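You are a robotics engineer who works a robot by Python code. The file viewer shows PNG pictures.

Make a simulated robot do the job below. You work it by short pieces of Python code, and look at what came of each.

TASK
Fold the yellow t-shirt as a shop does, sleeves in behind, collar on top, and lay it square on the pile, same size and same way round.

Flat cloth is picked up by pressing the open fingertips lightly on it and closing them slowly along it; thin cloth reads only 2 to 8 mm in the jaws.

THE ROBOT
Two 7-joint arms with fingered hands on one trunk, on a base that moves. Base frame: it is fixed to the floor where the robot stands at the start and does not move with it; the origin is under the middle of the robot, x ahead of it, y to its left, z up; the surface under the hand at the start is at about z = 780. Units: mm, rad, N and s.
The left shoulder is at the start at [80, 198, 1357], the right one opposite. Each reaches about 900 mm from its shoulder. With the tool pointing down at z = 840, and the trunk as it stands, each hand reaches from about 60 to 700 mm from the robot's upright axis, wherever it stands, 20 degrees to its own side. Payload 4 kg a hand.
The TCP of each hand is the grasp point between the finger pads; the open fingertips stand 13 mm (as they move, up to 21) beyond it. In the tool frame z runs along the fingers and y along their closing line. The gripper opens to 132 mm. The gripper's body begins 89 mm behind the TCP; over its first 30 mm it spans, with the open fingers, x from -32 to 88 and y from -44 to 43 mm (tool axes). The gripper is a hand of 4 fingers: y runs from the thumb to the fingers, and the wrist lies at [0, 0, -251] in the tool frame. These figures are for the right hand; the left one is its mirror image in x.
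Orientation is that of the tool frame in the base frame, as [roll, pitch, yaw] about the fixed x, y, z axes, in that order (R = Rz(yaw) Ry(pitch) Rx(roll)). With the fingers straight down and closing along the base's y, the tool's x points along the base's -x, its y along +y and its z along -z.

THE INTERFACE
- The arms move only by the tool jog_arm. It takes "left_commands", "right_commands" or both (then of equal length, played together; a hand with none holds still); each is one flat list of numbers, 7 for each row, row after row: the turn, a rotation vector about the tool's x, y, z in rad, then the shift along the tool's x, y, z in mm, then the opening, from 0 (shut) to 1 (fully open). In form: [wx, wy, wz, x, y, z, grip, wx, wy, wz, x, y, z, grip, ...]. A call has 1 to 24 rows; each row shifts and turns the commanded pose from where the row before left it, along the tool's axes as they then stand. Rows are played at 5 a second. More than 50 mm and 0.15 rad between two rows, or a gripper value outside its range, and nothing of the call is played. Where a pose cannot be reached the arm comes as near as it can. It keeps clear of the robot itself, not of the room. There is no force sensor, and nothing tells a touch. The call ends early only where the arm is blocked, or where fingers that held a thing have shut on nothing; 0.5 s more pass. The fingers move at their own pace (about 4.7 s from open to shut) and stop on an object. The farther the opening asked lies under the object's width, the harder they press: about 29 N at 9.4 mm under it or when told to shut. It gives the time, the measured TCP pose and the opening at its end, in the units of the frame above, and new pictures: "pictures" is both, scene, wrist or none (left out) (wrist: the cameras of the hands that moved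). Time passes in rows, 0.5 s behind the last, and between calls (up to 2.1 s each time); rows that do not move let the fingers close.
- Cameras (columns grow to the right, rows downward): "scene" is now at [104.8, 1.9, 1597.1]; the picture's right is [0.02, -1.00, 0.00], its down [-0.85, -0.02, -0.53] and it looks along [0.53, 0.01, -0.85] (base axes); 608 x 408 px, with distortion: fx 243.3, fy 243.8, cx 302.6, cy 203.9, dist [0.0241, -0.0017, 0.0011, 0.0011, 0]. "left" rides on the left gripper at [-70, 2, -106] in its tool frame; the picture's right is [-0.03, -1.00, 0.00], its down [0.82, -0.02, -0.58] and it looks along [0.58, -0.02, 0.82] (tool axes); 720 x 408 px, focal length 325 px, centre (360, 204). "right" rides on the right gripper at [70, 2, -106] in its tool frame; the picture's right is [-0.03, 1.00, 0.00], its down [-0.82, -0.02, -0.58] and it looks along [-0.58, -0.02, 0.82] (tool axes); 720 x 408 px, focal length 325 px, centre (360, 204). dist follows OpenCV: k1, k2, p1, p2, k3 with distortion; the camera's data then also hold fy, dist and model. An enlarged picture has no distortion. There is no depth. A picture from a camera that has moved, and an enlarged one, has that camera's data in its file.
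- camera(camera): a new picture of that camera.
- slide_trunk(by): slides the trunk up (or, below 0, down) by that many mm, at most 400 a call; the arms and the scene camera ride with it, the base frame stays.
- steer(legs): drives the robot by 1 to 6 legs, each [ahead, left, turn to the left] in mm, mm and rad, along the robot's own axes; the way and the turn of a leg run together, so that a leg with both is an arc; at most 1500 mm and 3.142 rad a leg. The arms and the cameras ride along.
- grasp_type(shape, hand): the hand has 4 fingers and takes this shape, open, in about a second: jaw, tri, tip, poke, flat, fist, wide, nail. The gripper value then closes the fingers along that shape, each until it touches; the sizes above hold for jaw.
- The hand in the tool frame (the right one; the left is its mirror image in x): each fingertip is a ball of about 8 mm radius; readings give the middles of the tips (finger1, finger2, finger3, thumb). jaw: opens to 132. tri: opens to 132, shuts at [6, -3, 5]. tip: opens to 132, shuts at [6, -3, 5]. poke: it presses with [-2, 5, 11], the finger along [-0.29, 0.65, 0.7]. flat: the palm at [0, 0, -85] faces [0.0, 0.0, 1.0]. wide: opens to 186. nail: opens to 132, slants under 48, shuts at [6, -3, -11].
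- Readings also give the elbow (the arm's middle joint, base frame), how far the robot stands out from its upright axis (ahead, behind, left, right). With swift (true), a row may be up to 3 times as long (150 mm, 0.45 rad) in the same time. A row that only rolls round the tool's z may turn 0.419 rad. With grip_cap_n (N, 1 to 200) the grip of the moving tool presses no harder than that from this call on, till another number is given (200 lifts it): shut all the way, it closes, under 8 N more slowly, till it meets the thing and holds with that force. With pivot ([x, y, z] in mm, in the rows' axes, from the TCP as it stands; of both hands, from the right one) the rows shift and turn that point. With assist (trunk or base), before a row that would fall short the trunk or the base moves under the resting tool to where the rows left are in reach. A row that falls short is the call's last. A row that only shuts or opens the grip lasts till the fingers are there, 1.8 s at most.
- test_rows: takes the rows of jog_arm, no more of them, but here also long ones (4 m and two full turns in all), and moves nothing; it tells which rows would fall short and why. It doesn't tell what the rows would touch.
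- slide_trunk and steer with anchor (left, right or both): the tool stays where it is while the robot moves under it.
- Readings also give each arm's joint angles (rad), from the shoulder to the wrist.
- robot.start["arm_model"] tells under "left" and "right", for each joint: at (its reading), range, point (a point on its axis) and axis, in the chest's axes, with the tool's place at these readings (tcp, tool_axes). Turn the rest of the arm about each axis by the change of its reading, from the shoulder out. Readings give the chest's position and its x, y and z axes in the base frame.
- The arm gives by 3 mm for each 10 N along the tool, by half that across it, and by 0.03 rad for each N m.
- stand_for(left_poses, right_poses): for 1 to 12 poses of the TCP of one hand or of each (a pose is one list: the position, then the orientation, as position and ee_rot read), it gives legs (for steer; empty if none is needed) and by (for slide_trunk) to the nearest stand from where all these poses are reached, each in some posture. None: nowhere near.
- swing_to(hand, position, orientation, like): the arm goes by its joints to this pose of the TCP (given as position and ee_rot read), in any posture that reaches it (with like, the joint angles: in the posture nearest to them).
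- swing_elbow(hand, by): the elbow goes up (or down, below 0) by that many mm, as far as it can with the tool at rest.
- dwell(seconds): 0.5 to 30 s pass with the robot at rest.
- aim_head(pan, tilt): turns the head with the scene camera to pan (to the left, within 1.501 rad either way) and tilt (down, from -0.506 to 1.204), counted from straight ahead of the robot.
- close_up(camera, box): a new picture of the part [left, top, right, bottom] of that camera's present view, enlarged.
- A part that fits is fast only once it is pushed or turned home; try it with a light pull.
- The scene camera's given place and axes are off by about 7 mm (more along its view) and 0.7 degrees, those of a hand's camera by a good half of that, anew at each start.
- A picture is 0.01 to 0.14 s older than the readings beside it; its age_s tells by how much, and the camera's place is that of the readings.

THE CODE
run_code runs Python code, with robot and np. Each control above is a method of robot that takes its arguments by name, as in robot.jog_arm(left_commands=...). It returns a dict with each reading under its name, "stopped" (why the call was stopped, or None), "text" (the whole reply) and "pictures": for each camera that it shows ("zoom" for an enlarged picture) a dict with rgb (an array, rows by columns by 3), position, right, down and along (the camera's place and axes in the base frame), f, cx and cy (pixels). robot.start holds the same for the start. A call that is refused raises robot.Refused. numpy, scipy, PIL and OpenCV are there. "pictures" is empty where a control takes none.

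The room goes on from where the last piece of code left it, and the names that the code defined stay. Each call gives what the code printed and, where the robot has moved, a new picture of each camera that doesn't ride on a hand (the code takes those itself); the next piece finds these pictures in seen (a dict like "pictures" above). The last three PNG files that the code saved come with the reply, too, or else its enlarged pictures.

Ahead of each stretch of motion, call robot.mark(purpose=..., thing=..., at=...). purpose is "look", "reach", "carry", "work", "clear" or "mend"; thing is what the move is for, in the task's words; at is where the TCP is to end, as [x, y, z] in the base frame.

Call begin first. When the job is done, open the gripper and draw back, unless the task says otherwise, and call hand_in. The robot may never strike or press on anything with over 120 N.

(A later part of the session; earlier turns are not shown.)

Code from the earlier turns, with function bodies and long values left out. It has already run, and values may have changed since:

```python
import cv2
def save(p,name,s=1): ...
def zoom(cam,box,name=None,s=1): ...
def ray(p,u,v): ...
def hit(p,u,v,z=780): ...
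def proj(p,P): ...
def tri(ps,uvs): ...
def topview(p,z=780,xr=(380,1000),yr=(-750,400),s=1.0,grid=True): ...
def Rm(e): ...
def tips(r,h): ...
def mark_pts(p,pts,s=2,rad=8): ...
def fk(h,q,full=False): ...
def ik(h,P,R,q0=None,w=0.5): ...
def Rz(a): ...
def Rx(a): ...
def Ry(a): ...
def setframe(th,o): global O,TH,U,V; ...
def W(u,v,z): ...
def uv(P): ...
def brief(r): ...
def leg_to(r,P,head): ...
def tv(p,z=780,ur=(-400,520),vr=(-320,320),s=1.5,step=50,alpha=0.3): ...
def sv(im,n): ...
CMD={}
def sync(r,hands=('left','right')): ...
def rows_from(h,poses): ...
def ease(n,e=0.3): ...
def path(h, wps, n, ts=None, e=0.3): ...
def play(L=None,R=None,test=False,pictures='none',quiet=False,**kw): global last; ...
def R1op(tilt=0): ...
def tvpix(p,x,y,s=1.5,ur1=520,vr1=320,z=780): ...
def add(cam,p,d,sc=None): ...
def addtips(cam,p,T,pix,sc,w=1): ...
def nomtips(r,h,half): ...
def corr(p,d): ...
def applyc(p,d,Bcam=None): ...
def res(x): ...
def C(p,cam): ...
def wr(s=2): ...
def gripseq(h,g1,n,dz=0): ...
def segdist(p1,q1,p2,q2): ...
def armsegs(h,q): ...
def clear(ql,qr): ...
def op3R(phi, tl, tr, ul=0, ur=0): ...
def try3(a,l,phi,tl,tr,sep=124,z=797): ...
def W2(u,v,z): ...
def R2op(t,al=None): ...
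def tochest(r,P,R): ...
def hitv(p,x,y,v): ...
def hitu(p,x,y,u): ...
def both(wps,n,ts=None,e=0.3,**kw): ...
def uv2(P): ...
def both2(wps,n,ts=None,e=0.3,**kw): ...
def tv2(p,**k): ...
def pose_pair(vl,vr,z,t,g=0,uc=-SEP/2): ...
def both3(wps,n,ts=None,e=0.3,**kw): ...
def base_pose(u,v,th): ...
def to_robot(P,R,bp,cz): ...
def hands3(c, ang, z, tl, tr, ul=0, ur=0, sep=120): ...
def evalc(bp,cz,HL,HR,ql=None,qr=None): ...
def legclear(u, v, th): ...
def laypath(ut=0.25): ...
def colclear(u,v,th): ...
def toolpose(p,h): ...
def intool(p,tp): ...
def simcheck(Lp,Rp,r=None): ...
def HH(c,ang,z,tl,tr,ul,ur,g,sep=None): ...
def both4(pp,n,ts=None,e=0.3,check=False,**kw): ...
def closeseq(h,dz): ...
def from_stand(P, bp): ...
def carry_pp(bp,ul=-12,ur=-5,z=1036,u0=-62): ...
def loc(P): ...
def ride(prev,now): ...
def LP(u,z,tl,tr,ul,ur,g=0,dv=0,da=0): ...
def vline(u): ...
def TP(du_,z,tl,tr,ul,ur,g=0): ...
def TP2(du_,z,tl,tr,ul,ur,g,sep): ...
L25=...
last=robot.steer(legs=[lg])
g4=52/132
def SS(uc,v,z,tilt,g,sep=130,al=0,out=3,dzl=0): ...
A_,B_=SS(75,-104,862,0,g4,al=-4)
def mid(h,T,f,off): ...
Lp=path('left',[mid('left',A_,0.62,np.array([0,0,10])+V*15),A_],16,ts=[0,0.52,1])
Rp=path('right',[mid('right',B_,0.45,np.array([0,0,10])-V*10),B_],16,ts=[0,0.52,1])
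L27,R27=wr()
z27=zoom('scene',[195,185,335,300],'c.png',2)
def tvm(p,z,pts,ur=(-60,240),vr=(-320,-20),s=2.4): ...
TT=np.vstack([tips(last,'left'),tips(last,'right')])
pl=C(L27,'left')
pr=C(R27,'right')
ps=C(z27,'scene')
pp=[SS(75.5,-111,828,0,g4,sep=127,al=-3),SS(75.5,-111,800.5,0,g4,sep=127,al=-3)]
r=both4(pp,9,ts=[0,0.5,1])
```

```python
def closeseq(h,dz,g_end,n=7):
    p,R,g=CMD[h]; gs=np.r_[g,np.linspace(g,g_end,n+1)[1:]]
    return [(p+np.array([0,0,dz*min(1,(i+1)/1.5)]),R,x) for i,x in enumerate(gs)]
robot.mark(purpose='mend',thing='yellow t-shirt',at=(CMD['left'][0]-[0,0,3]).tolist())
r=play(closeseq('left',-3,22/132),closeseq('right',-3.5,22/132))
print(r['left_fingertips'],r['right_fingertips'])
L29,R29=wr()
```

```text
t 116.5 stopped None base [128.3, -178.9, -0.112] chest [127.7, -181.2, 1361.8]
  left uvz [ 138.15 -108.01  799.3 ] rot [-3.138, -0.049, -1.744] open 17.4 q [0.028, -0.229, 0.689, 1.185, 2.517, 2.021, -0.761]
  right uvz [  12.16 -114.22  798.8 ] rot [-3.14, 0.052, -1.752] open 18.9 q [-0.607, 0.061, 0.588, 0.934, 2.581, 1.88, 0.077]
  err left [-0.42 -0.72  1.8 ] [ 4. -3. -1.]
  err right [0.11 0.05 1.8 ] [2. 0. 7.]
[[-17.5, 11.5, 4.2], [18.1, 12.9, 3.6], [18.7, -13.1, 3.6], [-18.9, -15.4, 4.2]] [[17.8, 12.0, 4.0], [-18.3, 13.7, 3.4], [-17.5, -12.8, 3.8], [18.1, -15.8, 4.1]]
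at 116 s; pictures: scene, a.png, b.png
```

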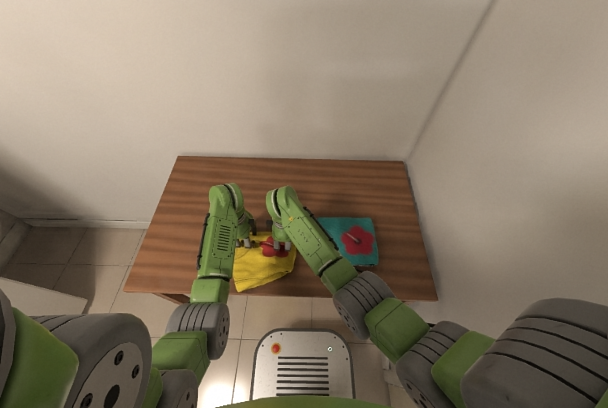

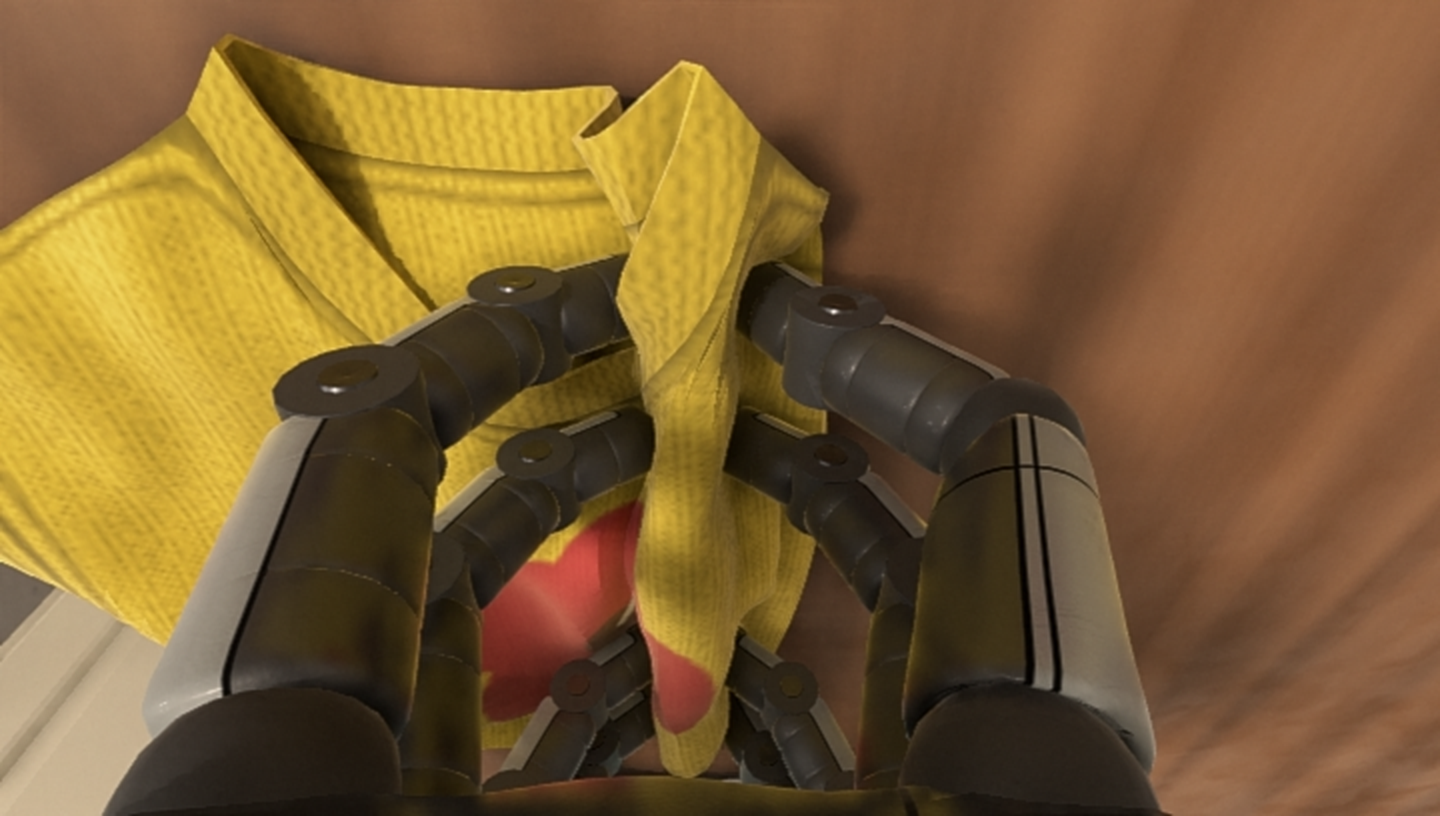

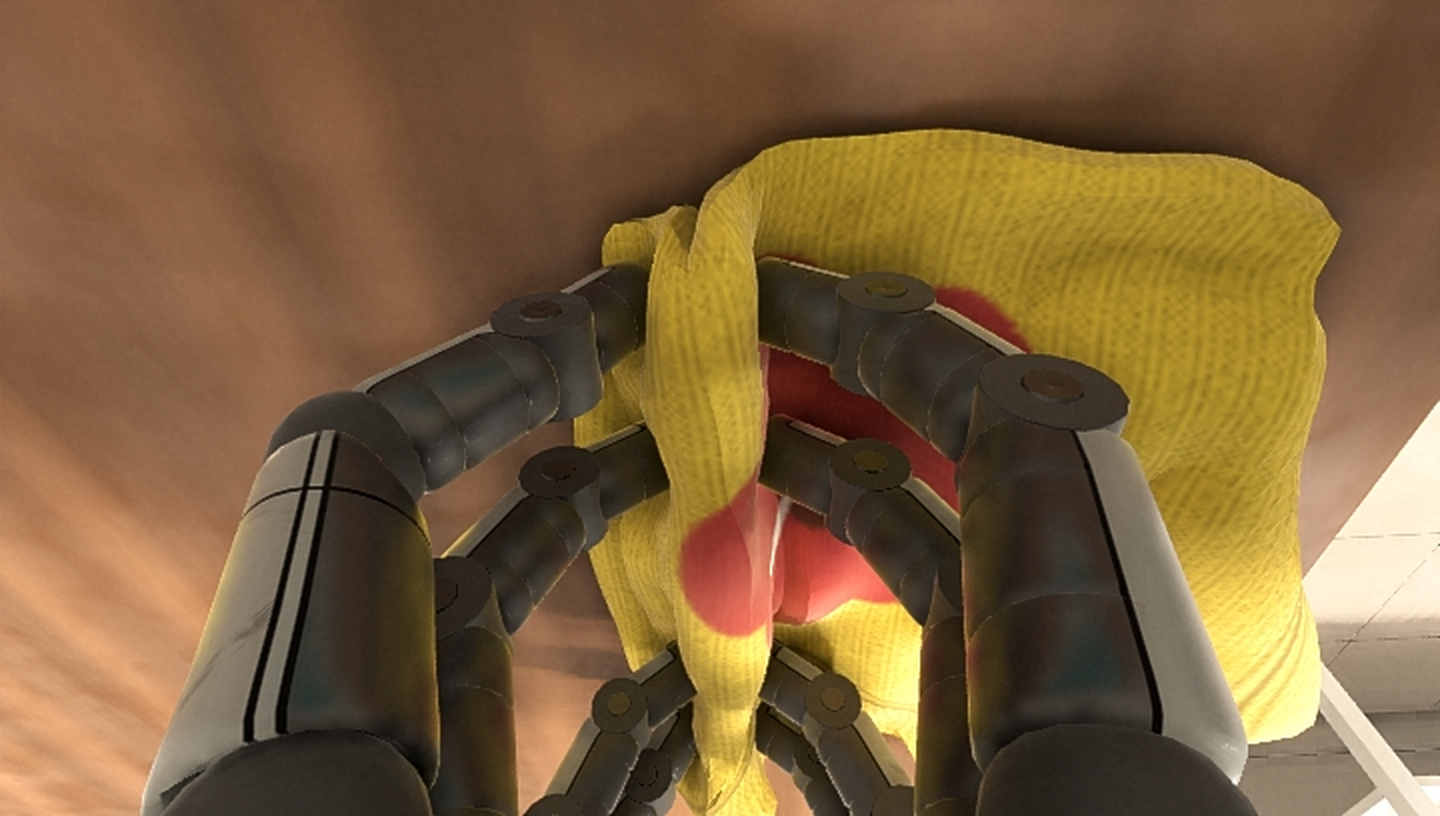

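```python
r=play(gripseq('left',0,1),gripseq('right',0,1))
print(r['left_fingertips'],r['right_fingertips'])
pp=[SS(75.5,-118,885,0.15,0,sep=127,al=-3)]
robot.mark(purpose='mend',thing='yellow t-shirt',at=pp[-1][0][0].tolist())
r=both4(pp,8)
L30,R30=wr()
z30=zoom('scene',[195,185,335,300],'c.png',2)
```

```text
t 117.3 stopped None base [128.3, -178.9, -0.112] chest [127.8, -181.2, 1361.7]
  left uvz [ 138.06 -107.89  799.2 ] rot [-3.138, -0.049, -1.744] open 15.1 q [0.028, -0.229, 0.689, 1.185, 2.517, 2.021, -0.761]
  right uvz [  12.39 -113.95  799.2 ] rot [-3.14, 0.052, -1.752] open 15.1 q [-0.607, 0.063, 0.59, 0.934, 2.581, 1.881, 0.075]
  err left [-0.32 -0.82  1.7 ] [ 4. -3. -1.]
  err right [0.41 0.25 2.2 ] [2. 0. 7.]
[[-17.4, 9.0, 3.3], [17.8, 10.9, 2.8], [18.2, -11.2, 3.5], [-18.2, -12.2, 3.6]] [[17.7, 9.7, 2.4], [-17.6, 11.8, 4.0], [-17.6, -11.1, 2.9], [19.3, -13.4, 4.0]]
t 119.5 stopped None base [128.3, -178.9, -0.112] chest [128.5, -181.1, 1361.7]
  left uvz [ 137.73 -114.7   885.1 ] rot [-2.998, -0.045, -1.749] open 14.9 q [0.035, -0.443, 0.885, 1.447, 2.438, 2.176, -0.846]
  right uvz [  11.99 -121.35  884.9 ] rot [-2.995, 0.052, -1.742] open 14.9 q [-0.672, -0.148, 0.827, 1.161, 2.368, 2.093, 0.01]
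  err left [-0.17 -1.17  0.1 ] [-6. -7. -3.]
  err right [-0.04 -0.1  -0.1 ] [-3.  0.  5.]
model clearance 134.7583216766385
at 121 s; pictures: scene, a.png, b.png, c.png
```

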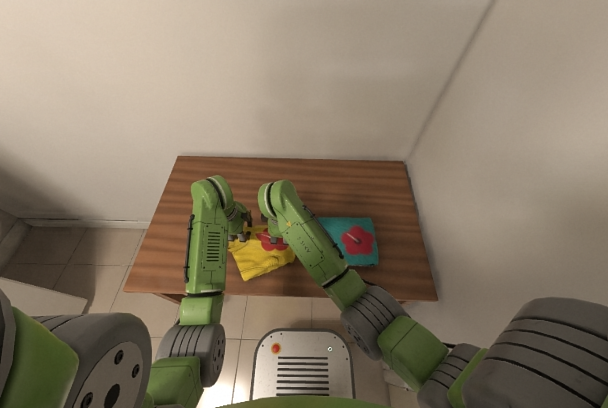

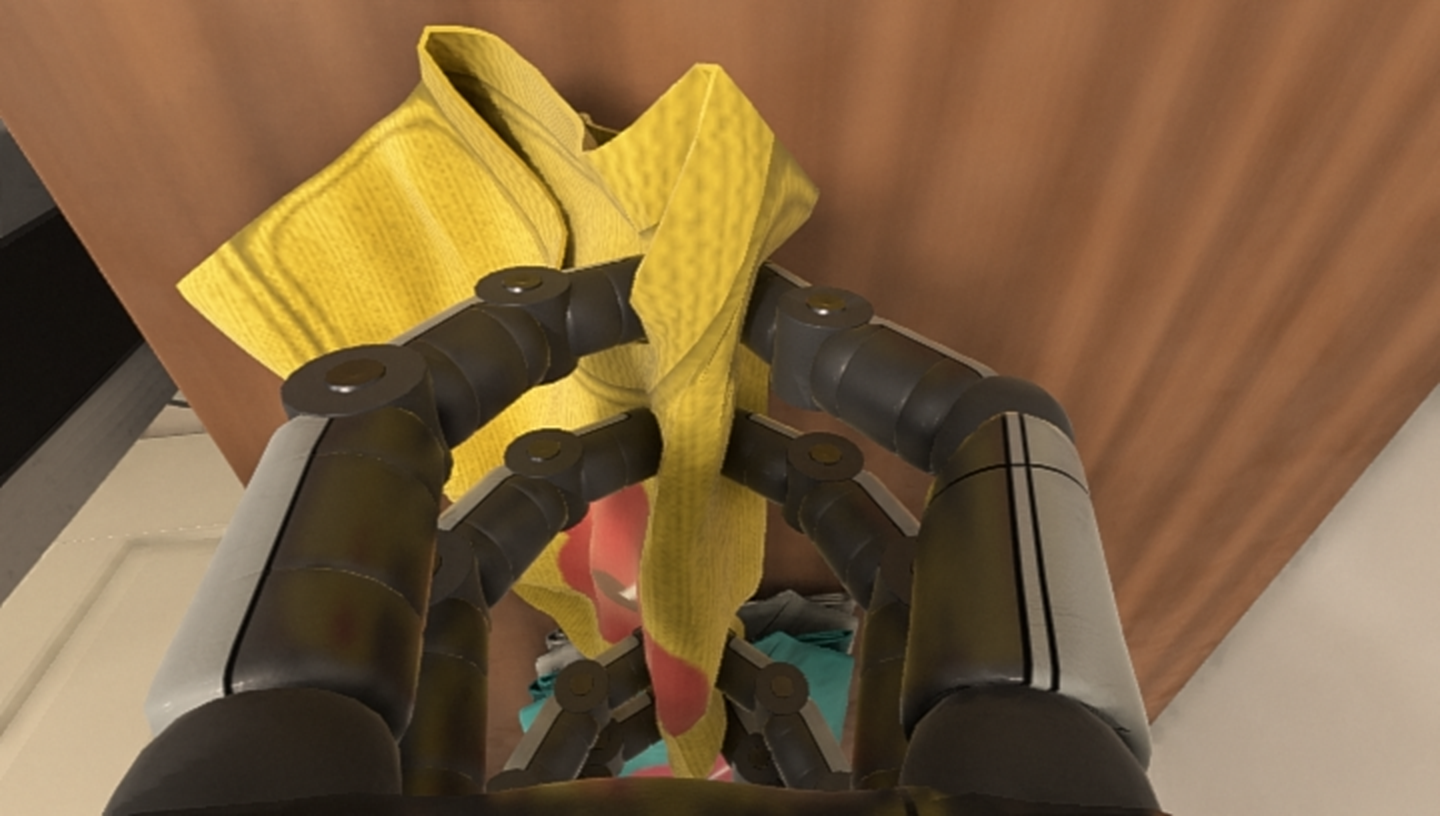

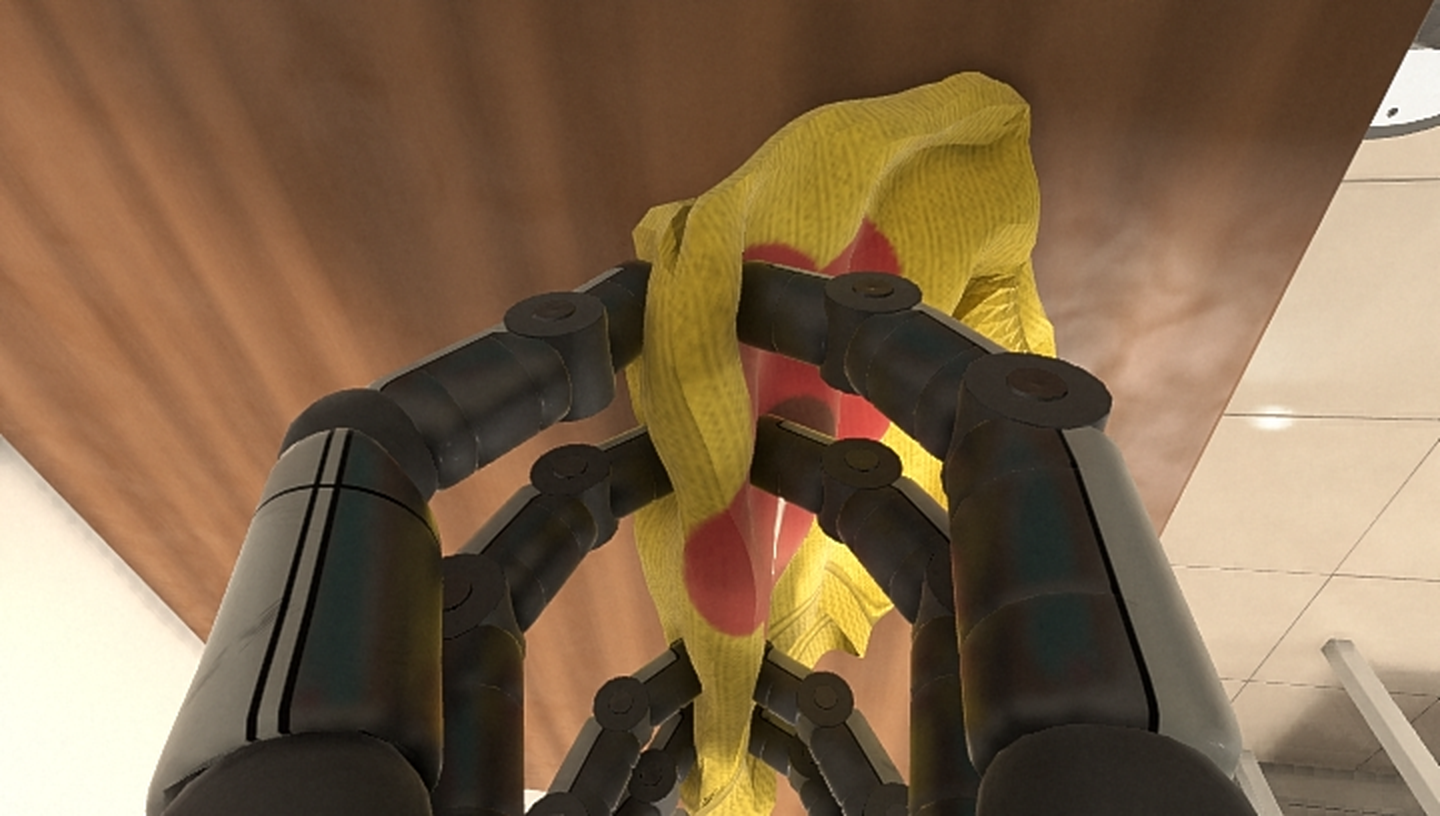

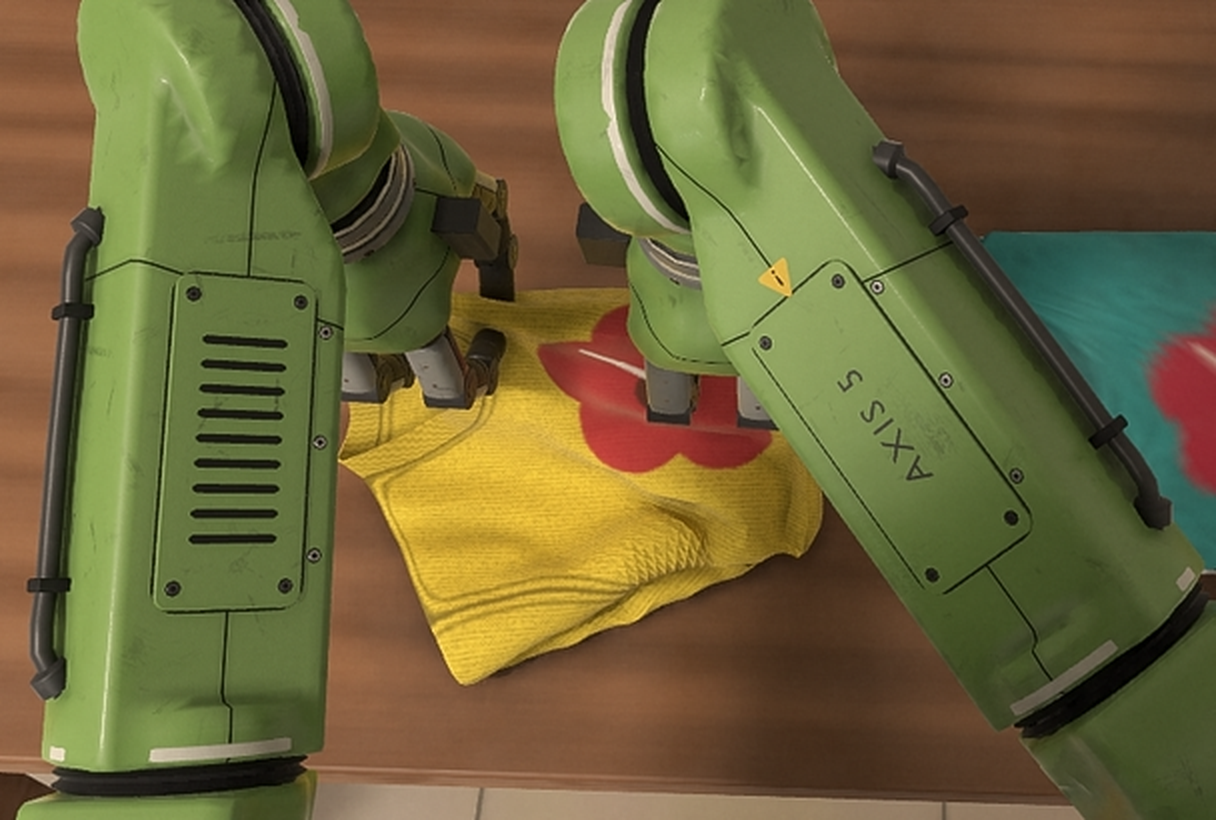

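```python
s=robot.camera(camera='scene')['pictures']['scene']
z=zoom('scene',[130,60,480,330],'c.png',1)
l,r_=wr()
print(z['rgb'].shape)
```

```text
(410, 608, 3)
at 121 s; pictures: c.png, a.png, b.png
```

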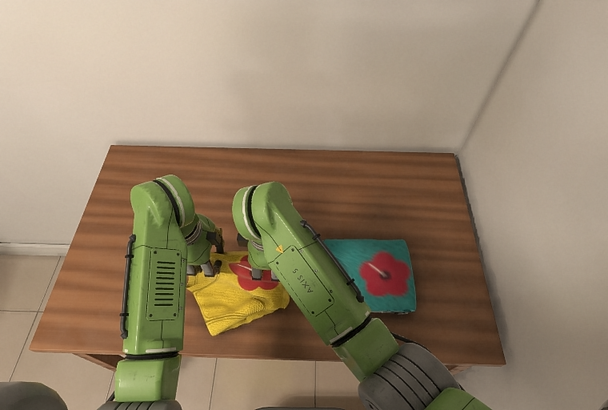

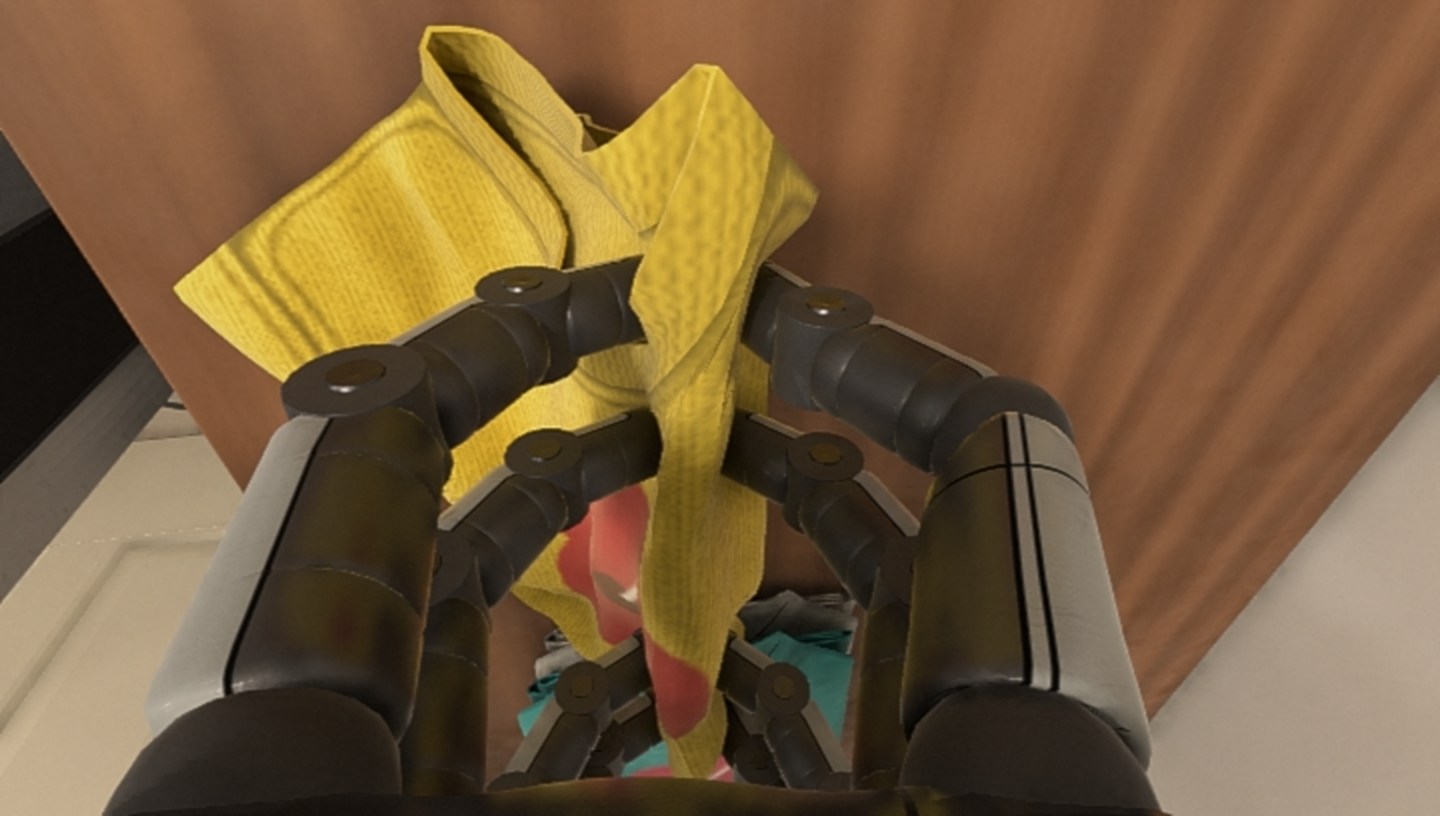

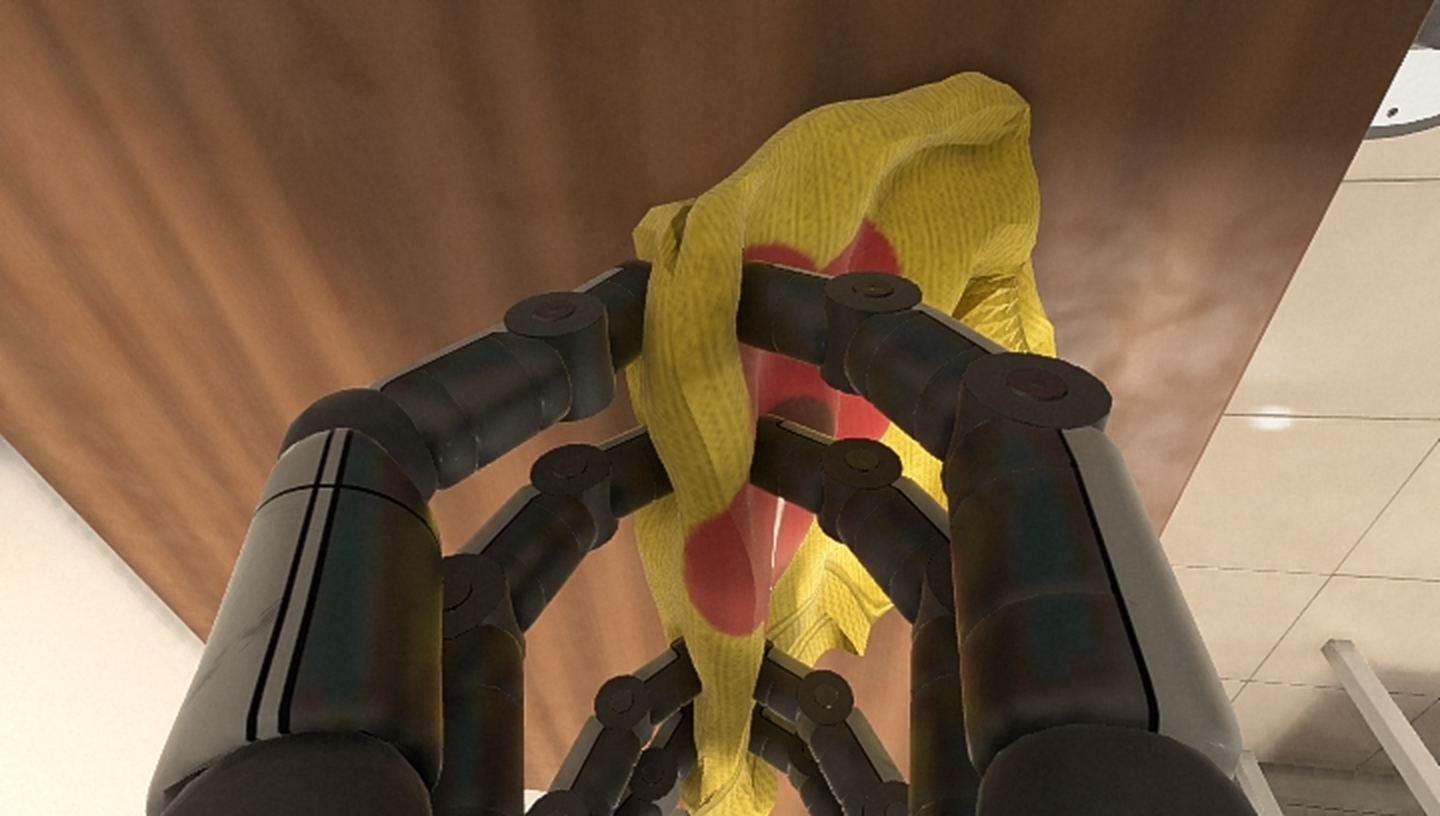

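```python
pp=[SS(70,-120,970,0.3,0,sep=127,al=-3),SS(60,-115,1075,0.55,0,sep=127,al=-3)]
r=both4(pp,9,check=True)
```

```text
clear [136. 136. 136. 136. 136. 136. 136. 136. 136.] max ik err 0.0 [ 0.02 -0.67  1.14  1.9   2.4   2.3  -0.89] [-0.82 -0.42  1.25  1.42  1.9   2.31 -0.17]
max step [ 0.06  0.    0.    3.8  12.3  26.3   0.  ]
sep 126.99999999999994 127.00000000000001
every row is in reach
left fingertips at the last pose, as now bent (base frame): [[593.0, -34.0, 1068.0], [586.0, -69.0, 1068.0], [605.0, -73.0, 1078.0], [613.0, -38.0, 1077.0]]
right fingertips at the last pose, as now bent (base frame): [[565.0, -194.0, 1068.0], [569.0, -158.0, 1067.0], [588.0, -161.0, 1079.0], [585.0, -197.0, 1078.0]]
at 121 s; pictures: scene
```

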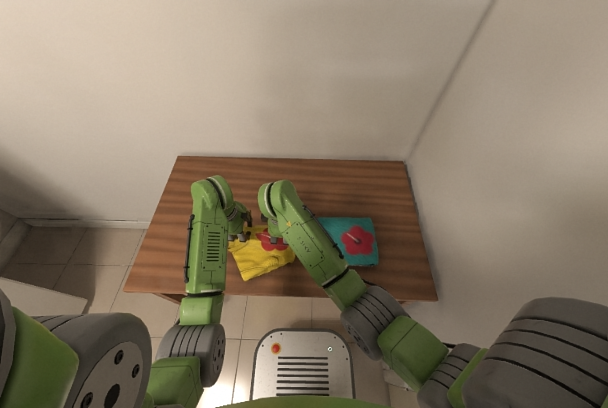

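```python
robot.mark(purpose='mend',thing='yellow t-shirt',at=W(60,-115,1075).tolist())
r=both4(pp,9)
z=zoom('scene',[170,110,410,310],'c.png',1)
l,r_=wr()
```

```text
t 123.2 stopped None base [128.3, -178.9, -0.112] chest [127.8, -181.1, 1365.5]
  left uvz [ 121.88 -110.85 1075.3 ] rot [-2.592, -0.038, -1.77] open 13.9 q [0.007, -0.654, 1.105, 1.918, 2.388, 2.297, -0.88]
  right uvz [  -4.34 -118.14 1075.6 ] rot [-2.595, 0.042, -1.719] open 14.7 q [-0.815, -0.417, 1.25, 1.424, 1.906, 2.307, -0.164]
  err left [ 0.64 -1.62  0.3 ] [-1. -7.  1.]
  err right [ 0.07 -0.95  0.6 ] [-4.  3. -0.]
model clearance 134.36725885338268
at 124 s; pictures: scene, c.png, a.png, b.png
```

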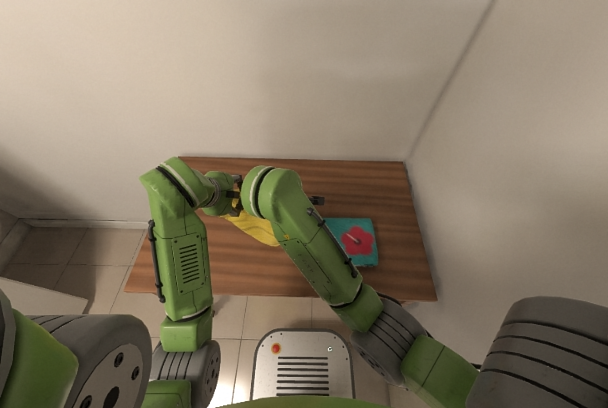

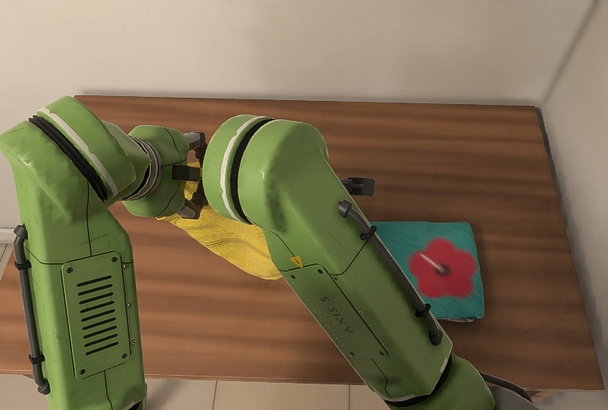

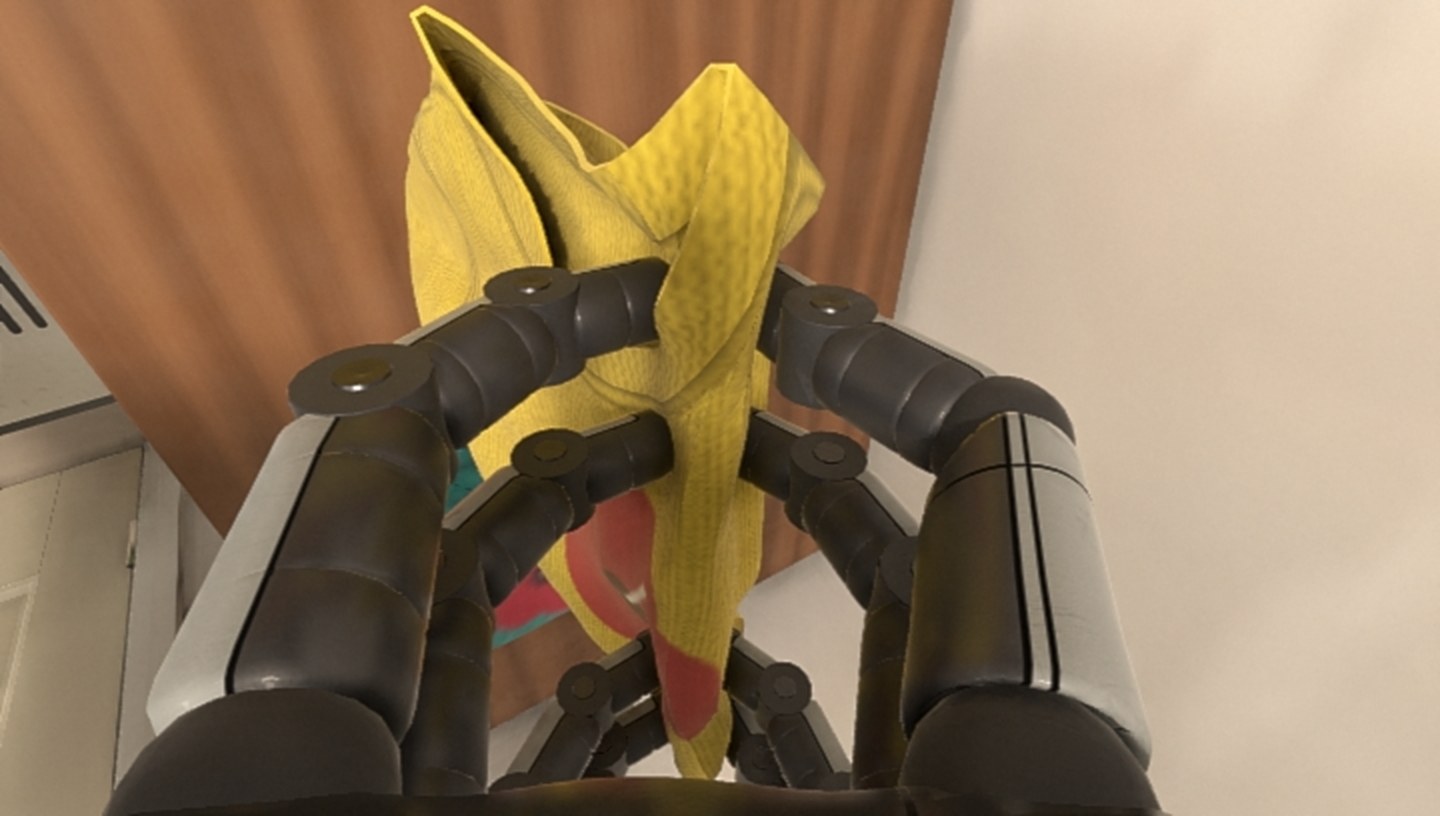

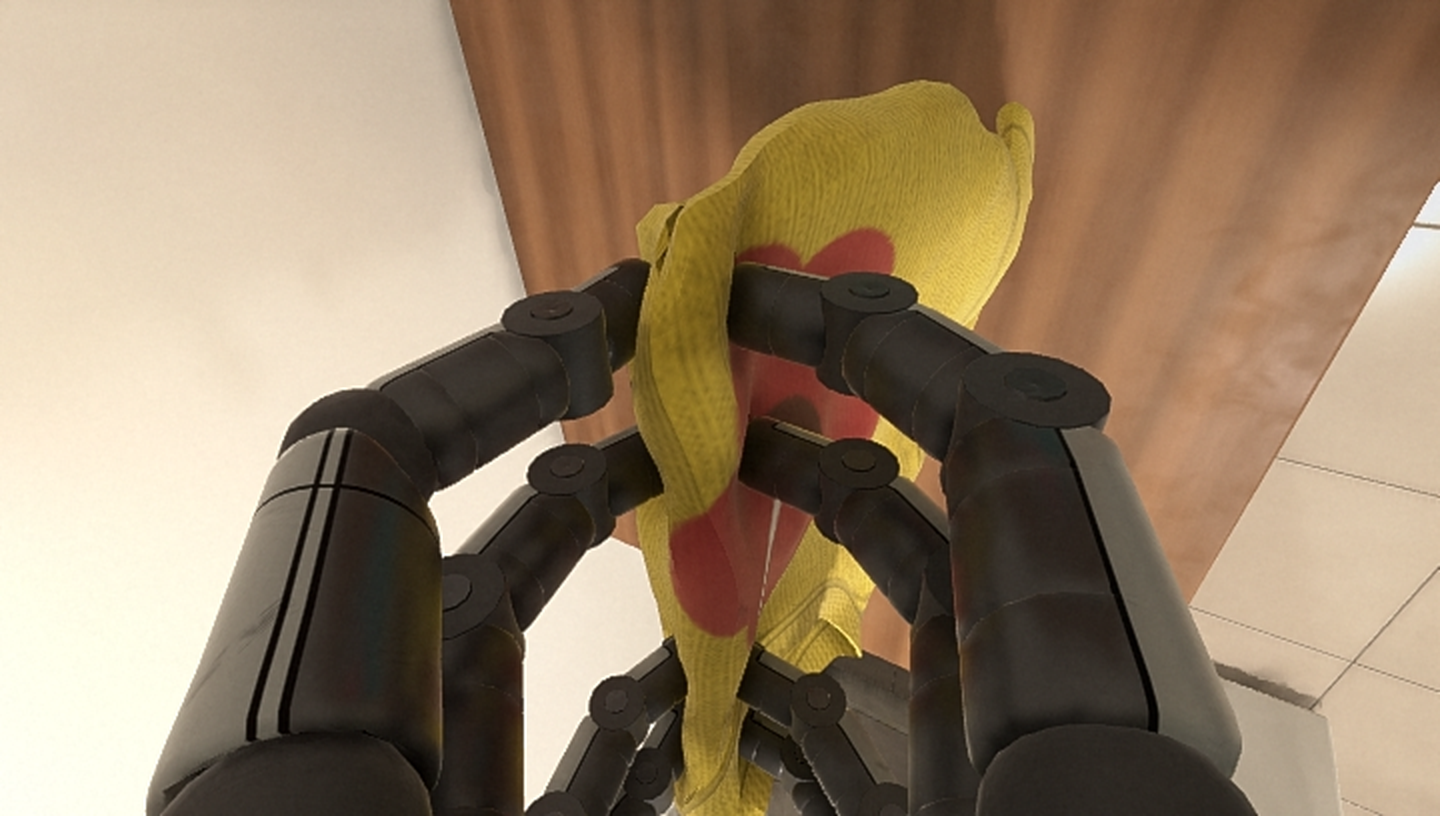

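```python
z=zoom('scene',[215,185,305,265],'c.png',2)
zc=C(z,'scene'); print(z['rgb'].shape)
s=robot.camera(camera='scene')['pictures']['scene']
sc=C(s,'scene')
for px in [(232,218),(245,230),(258,240),(270,246),(280,247),(278,225)]:
    print(px,[hitv(sc,*px,v).round() for v in (-100,-120,-140)])
zl=zoom('left',[180,0,420,160],'a.png',2); zr=zoom('right',[300,0,560,200],'b.png',2)
```

```text
(410, 608, 3)
(232, 218) [array([ 166., -100.,  935.]), array([ 153., -120.,  973.]), array([ 140., -140., 1011.])]
(245, 230) [array([ 142., -100.,  851.]), array([ 131., -120.,  893.]), array([ 119., -140.,  936.])]
(258, 240) [array([ 111., -100.,  767.]), array([ 101., -120.,  815.]), array([  92., -140.,  862.])]
(270, 246) [array([  73., -100.,  711.]), array([  66., -120.,  762.]), array([  58., -140.,  813.])]
(280, 247) [array([  35., -100.,  703.]), array([  30., -120.,  755.]), array([  24., -140.,  806.])]
(278, 225) [array([  27., -100.,  894.]), array([  22., -120.,  934.]), array([  17., -140.,  975.])]
at 124 s; pictures: c.png, a.png, b.png
```

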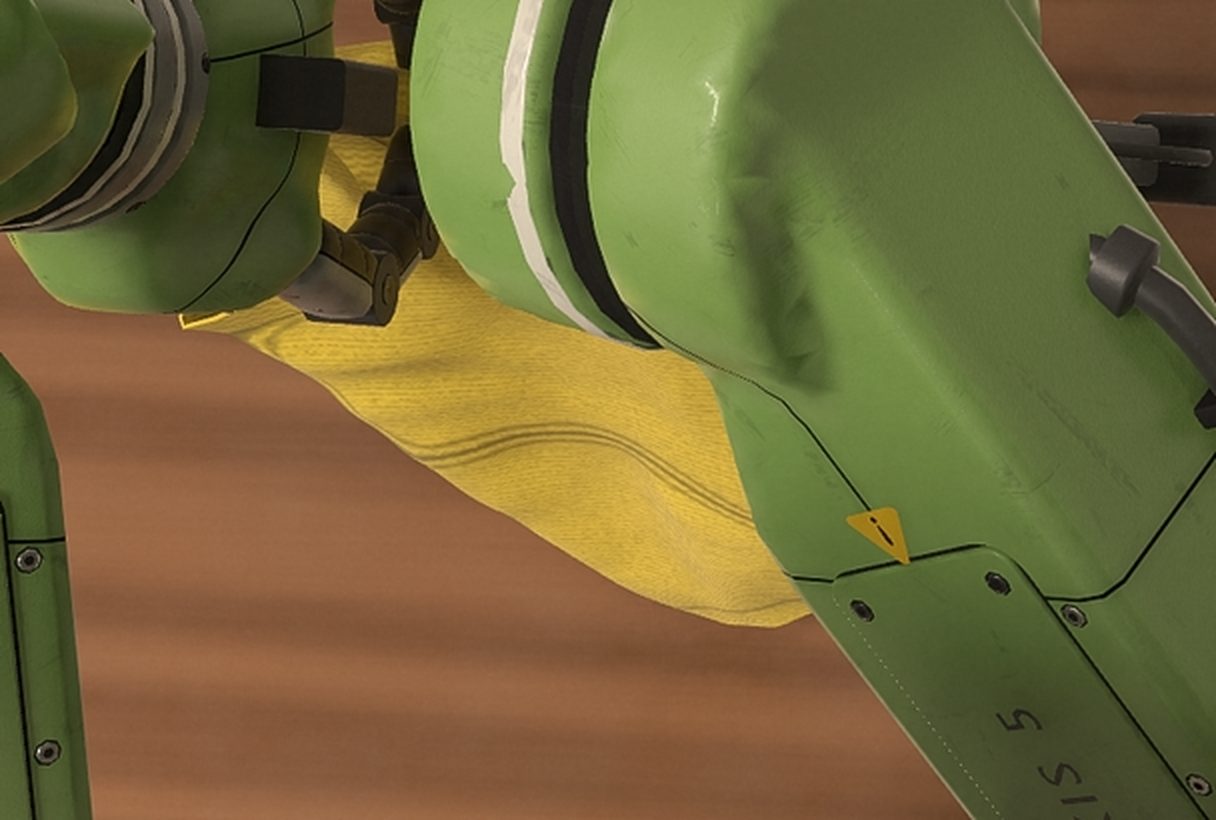

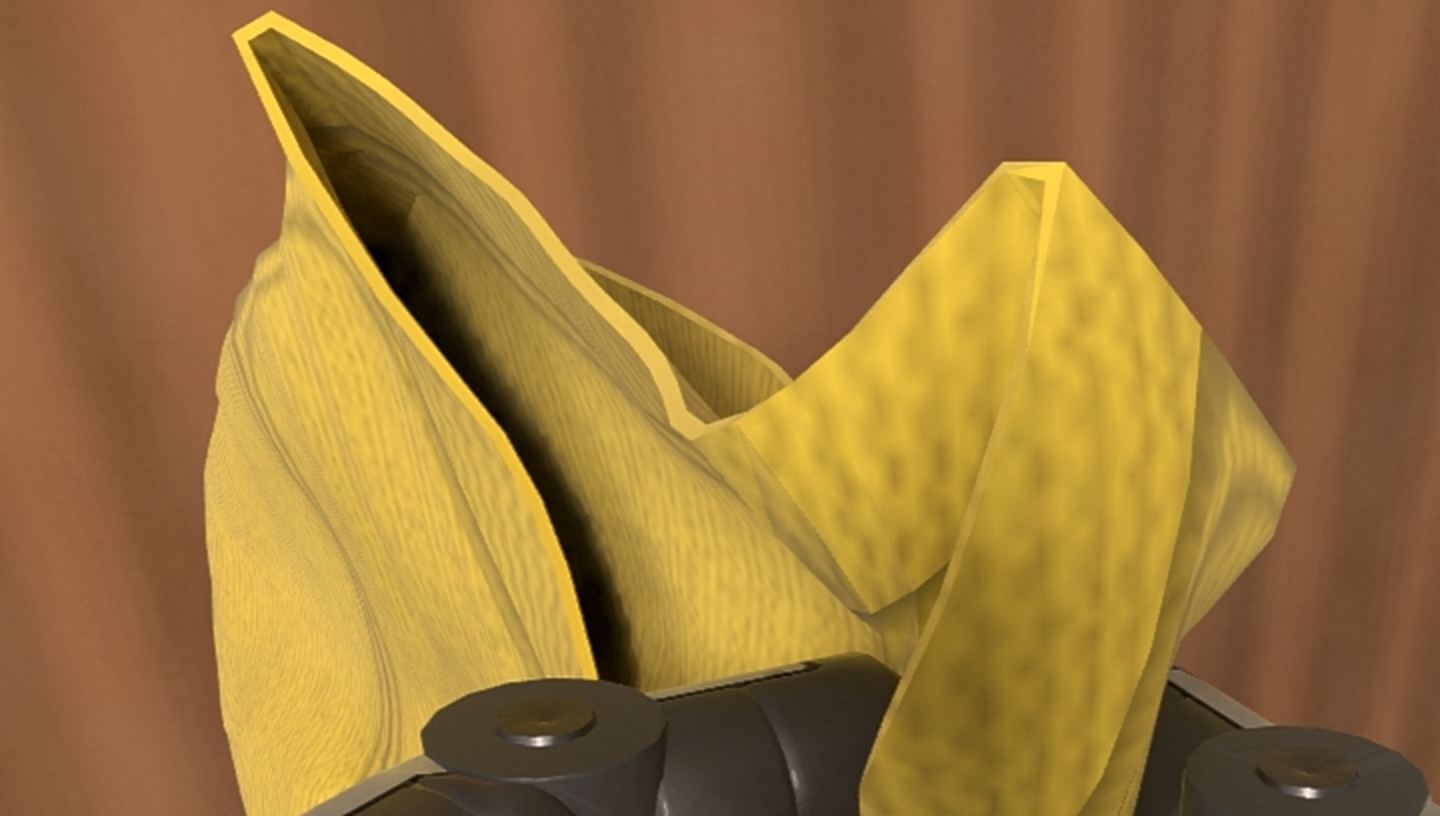

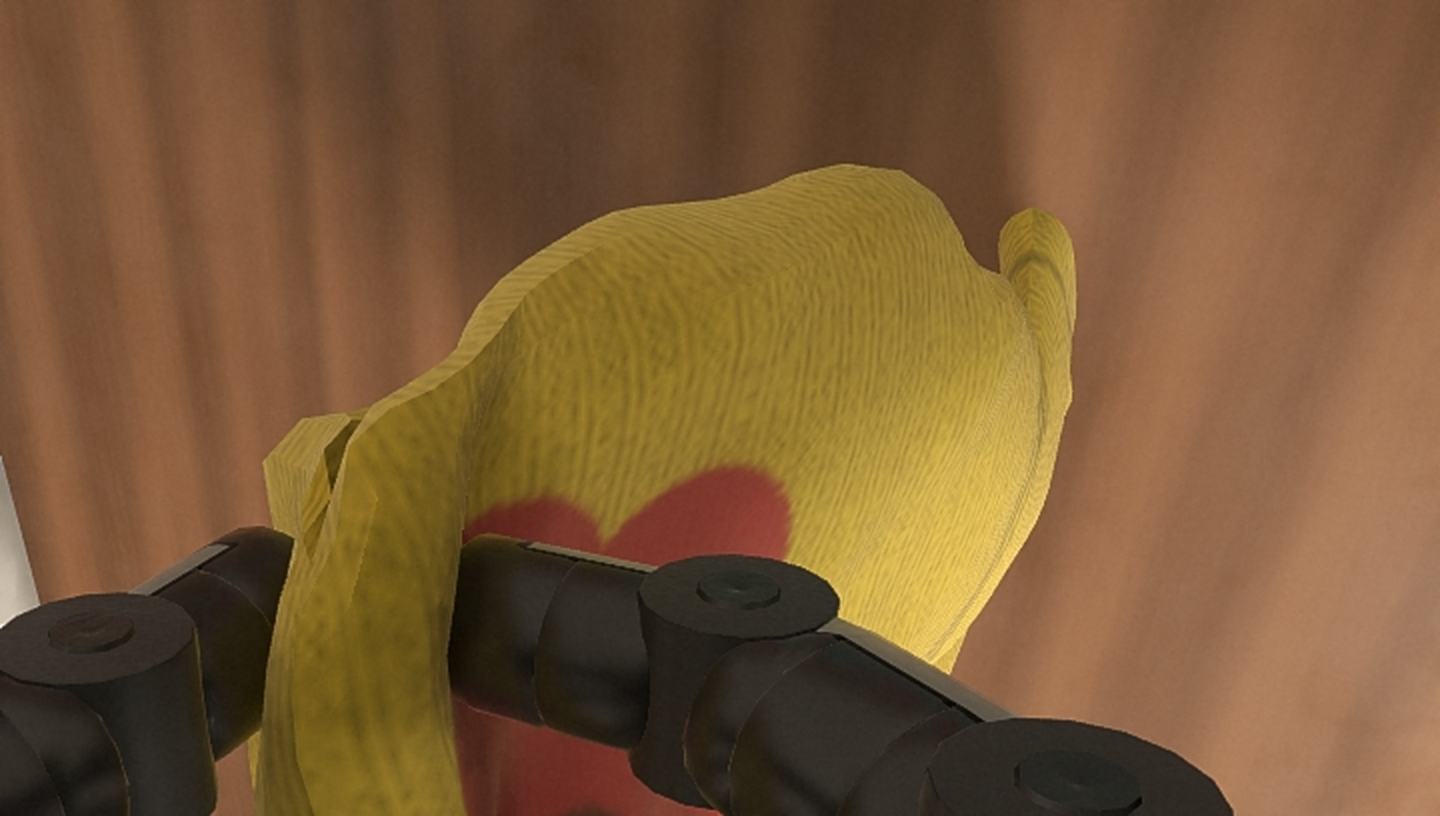

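```python
zrc=C(zr,'right'); zlc=C(zl,'left'); print(uv(zrc['position']),uv(zlc['position']),uv(zc['position']))
for px in [(460,340),(520,270),(620,210),(740,195),(850,165),(910,175),(965,260),(1000,275),(1030,210),(1075,300),(1070,400),(950,670)]:
    print(px,[hitu(zrc,px[0]/2,px[1]/2,u).round() for u in (-30,-40,-50)])
print('cuff line in scene')
for px in [(185,325),(240,335),(430,460),(570,430),(750,520),(670,605),(770,627),(810,612)]:
    print(px,[hitv(zc,px[0]/2,px[1]/2,v).round() for v in (-130,-145,-160)])
print(tri([zlc,zc],[(255/2,25/2),(185/2,322/2)]), uv(tri([zlc,zc],[(255/2,25/2),(185/2,322/2)])[0]))
```

```text
[ -79.4  -177.66 1164.96] [ 203.16 -159.63 1170.35] [ -59.34 -450.99 1600.05]
(460, 340) [array([ -30.,  -89., 1015.]), array([ -40., -107., 1045.]), array([ -50., -125., 1076.])]
(520, 270) [array([-30., -80., 981.]), array([ -40., -100., 1019.]), array([ -50., -120., 1056.])]
(620, 210) [array([-30., -78., 941.]), array([-40., -98., 986.]), array([ -50., -118., 1032.])]
(740, 195) [array([-30., -93., 925.]), array([ -40., -110.,  974.]), array([ -50., -127., 1022.])]
(850, 165) [array([ -30., -104.,  896.]), array([ -40., -119.,  951.]), array([ -50., -134., 1005.])]
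(910, 175) [array([ -30., -116.,  903.]), array([ -40., -129.,  956.]), array([ -50., -141., 1009.])]
(965, 260) [array([ -30., -138.,  959.]), array([ -40., -146., 1001.]), array([ -50., -154., 1042.])]
(1000, 275) [array([ -30., -145.,  966.]), array([ -40., -151., 1006.]), array([ -50., -158., 1046.])]
(1030, 210) [array([ -30., -141.,  926.]), array([ -40., -148.,  974.]), array([ -50., -156., 1023.])]
(1075, 300) [array([ -30., -156.,  975.]), array([ -40., -160., 1014.]), array([ -50., -165., 1052.])]
(1070, 400) [array([ -30., -162., 1013.]), array([ -40., -165., 1044.]), array([ -50., -168., 1075.])]
(950, 670) [array([ -30., -164., 1075.]), array([ -40., -167., 1093.]), array([ -50., -170., 1111.])]
cuff line in scene
(185, 325) [array([ 182., -130.,  998.]), array([ 171., -145., 1026.]), array([ 160., -160., 1054.])]
(240, 335) [array([ 169., -130.,  992.]), array([ 158., -145., 1021.]), array([ 147., -160., 1049.])]
(430, 460) [array([ 132., -130.,  915.]), array([ 123., -145.,  947.]), array([ 114., -160.,  979.])]
(570, 430) [array([  86., -130.,  938.]), array([  79., -145.,  969.]), array([  73., -160., 1000.])]
(750, 520) [array([  39., -130.,  876.]), array([  35., -145.,  910.]), array([  30., -160.,  944.])]
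(670, 605) [array([  73., -130.,  804.]), array([  67., -145.,  842.]), array([  61., -160.,  879.])]
(770, 627) [array([  41., -130.,  787.]), array([  36., -145.,  825.]), array([  32., -160.,  863.])]
(810, 612) [array([  26., -130.,  801.]), array([  22., -145.,  839.]), array([  18., -160.,  876.])]
(array([585.06,   9.06, 999.59]), [array([0.3, 0.2]), array([-0.1,  0.1])]) [ 181.63 -130.21  999.59]
at 124 s; pictures: none, as the robot has not moved
```

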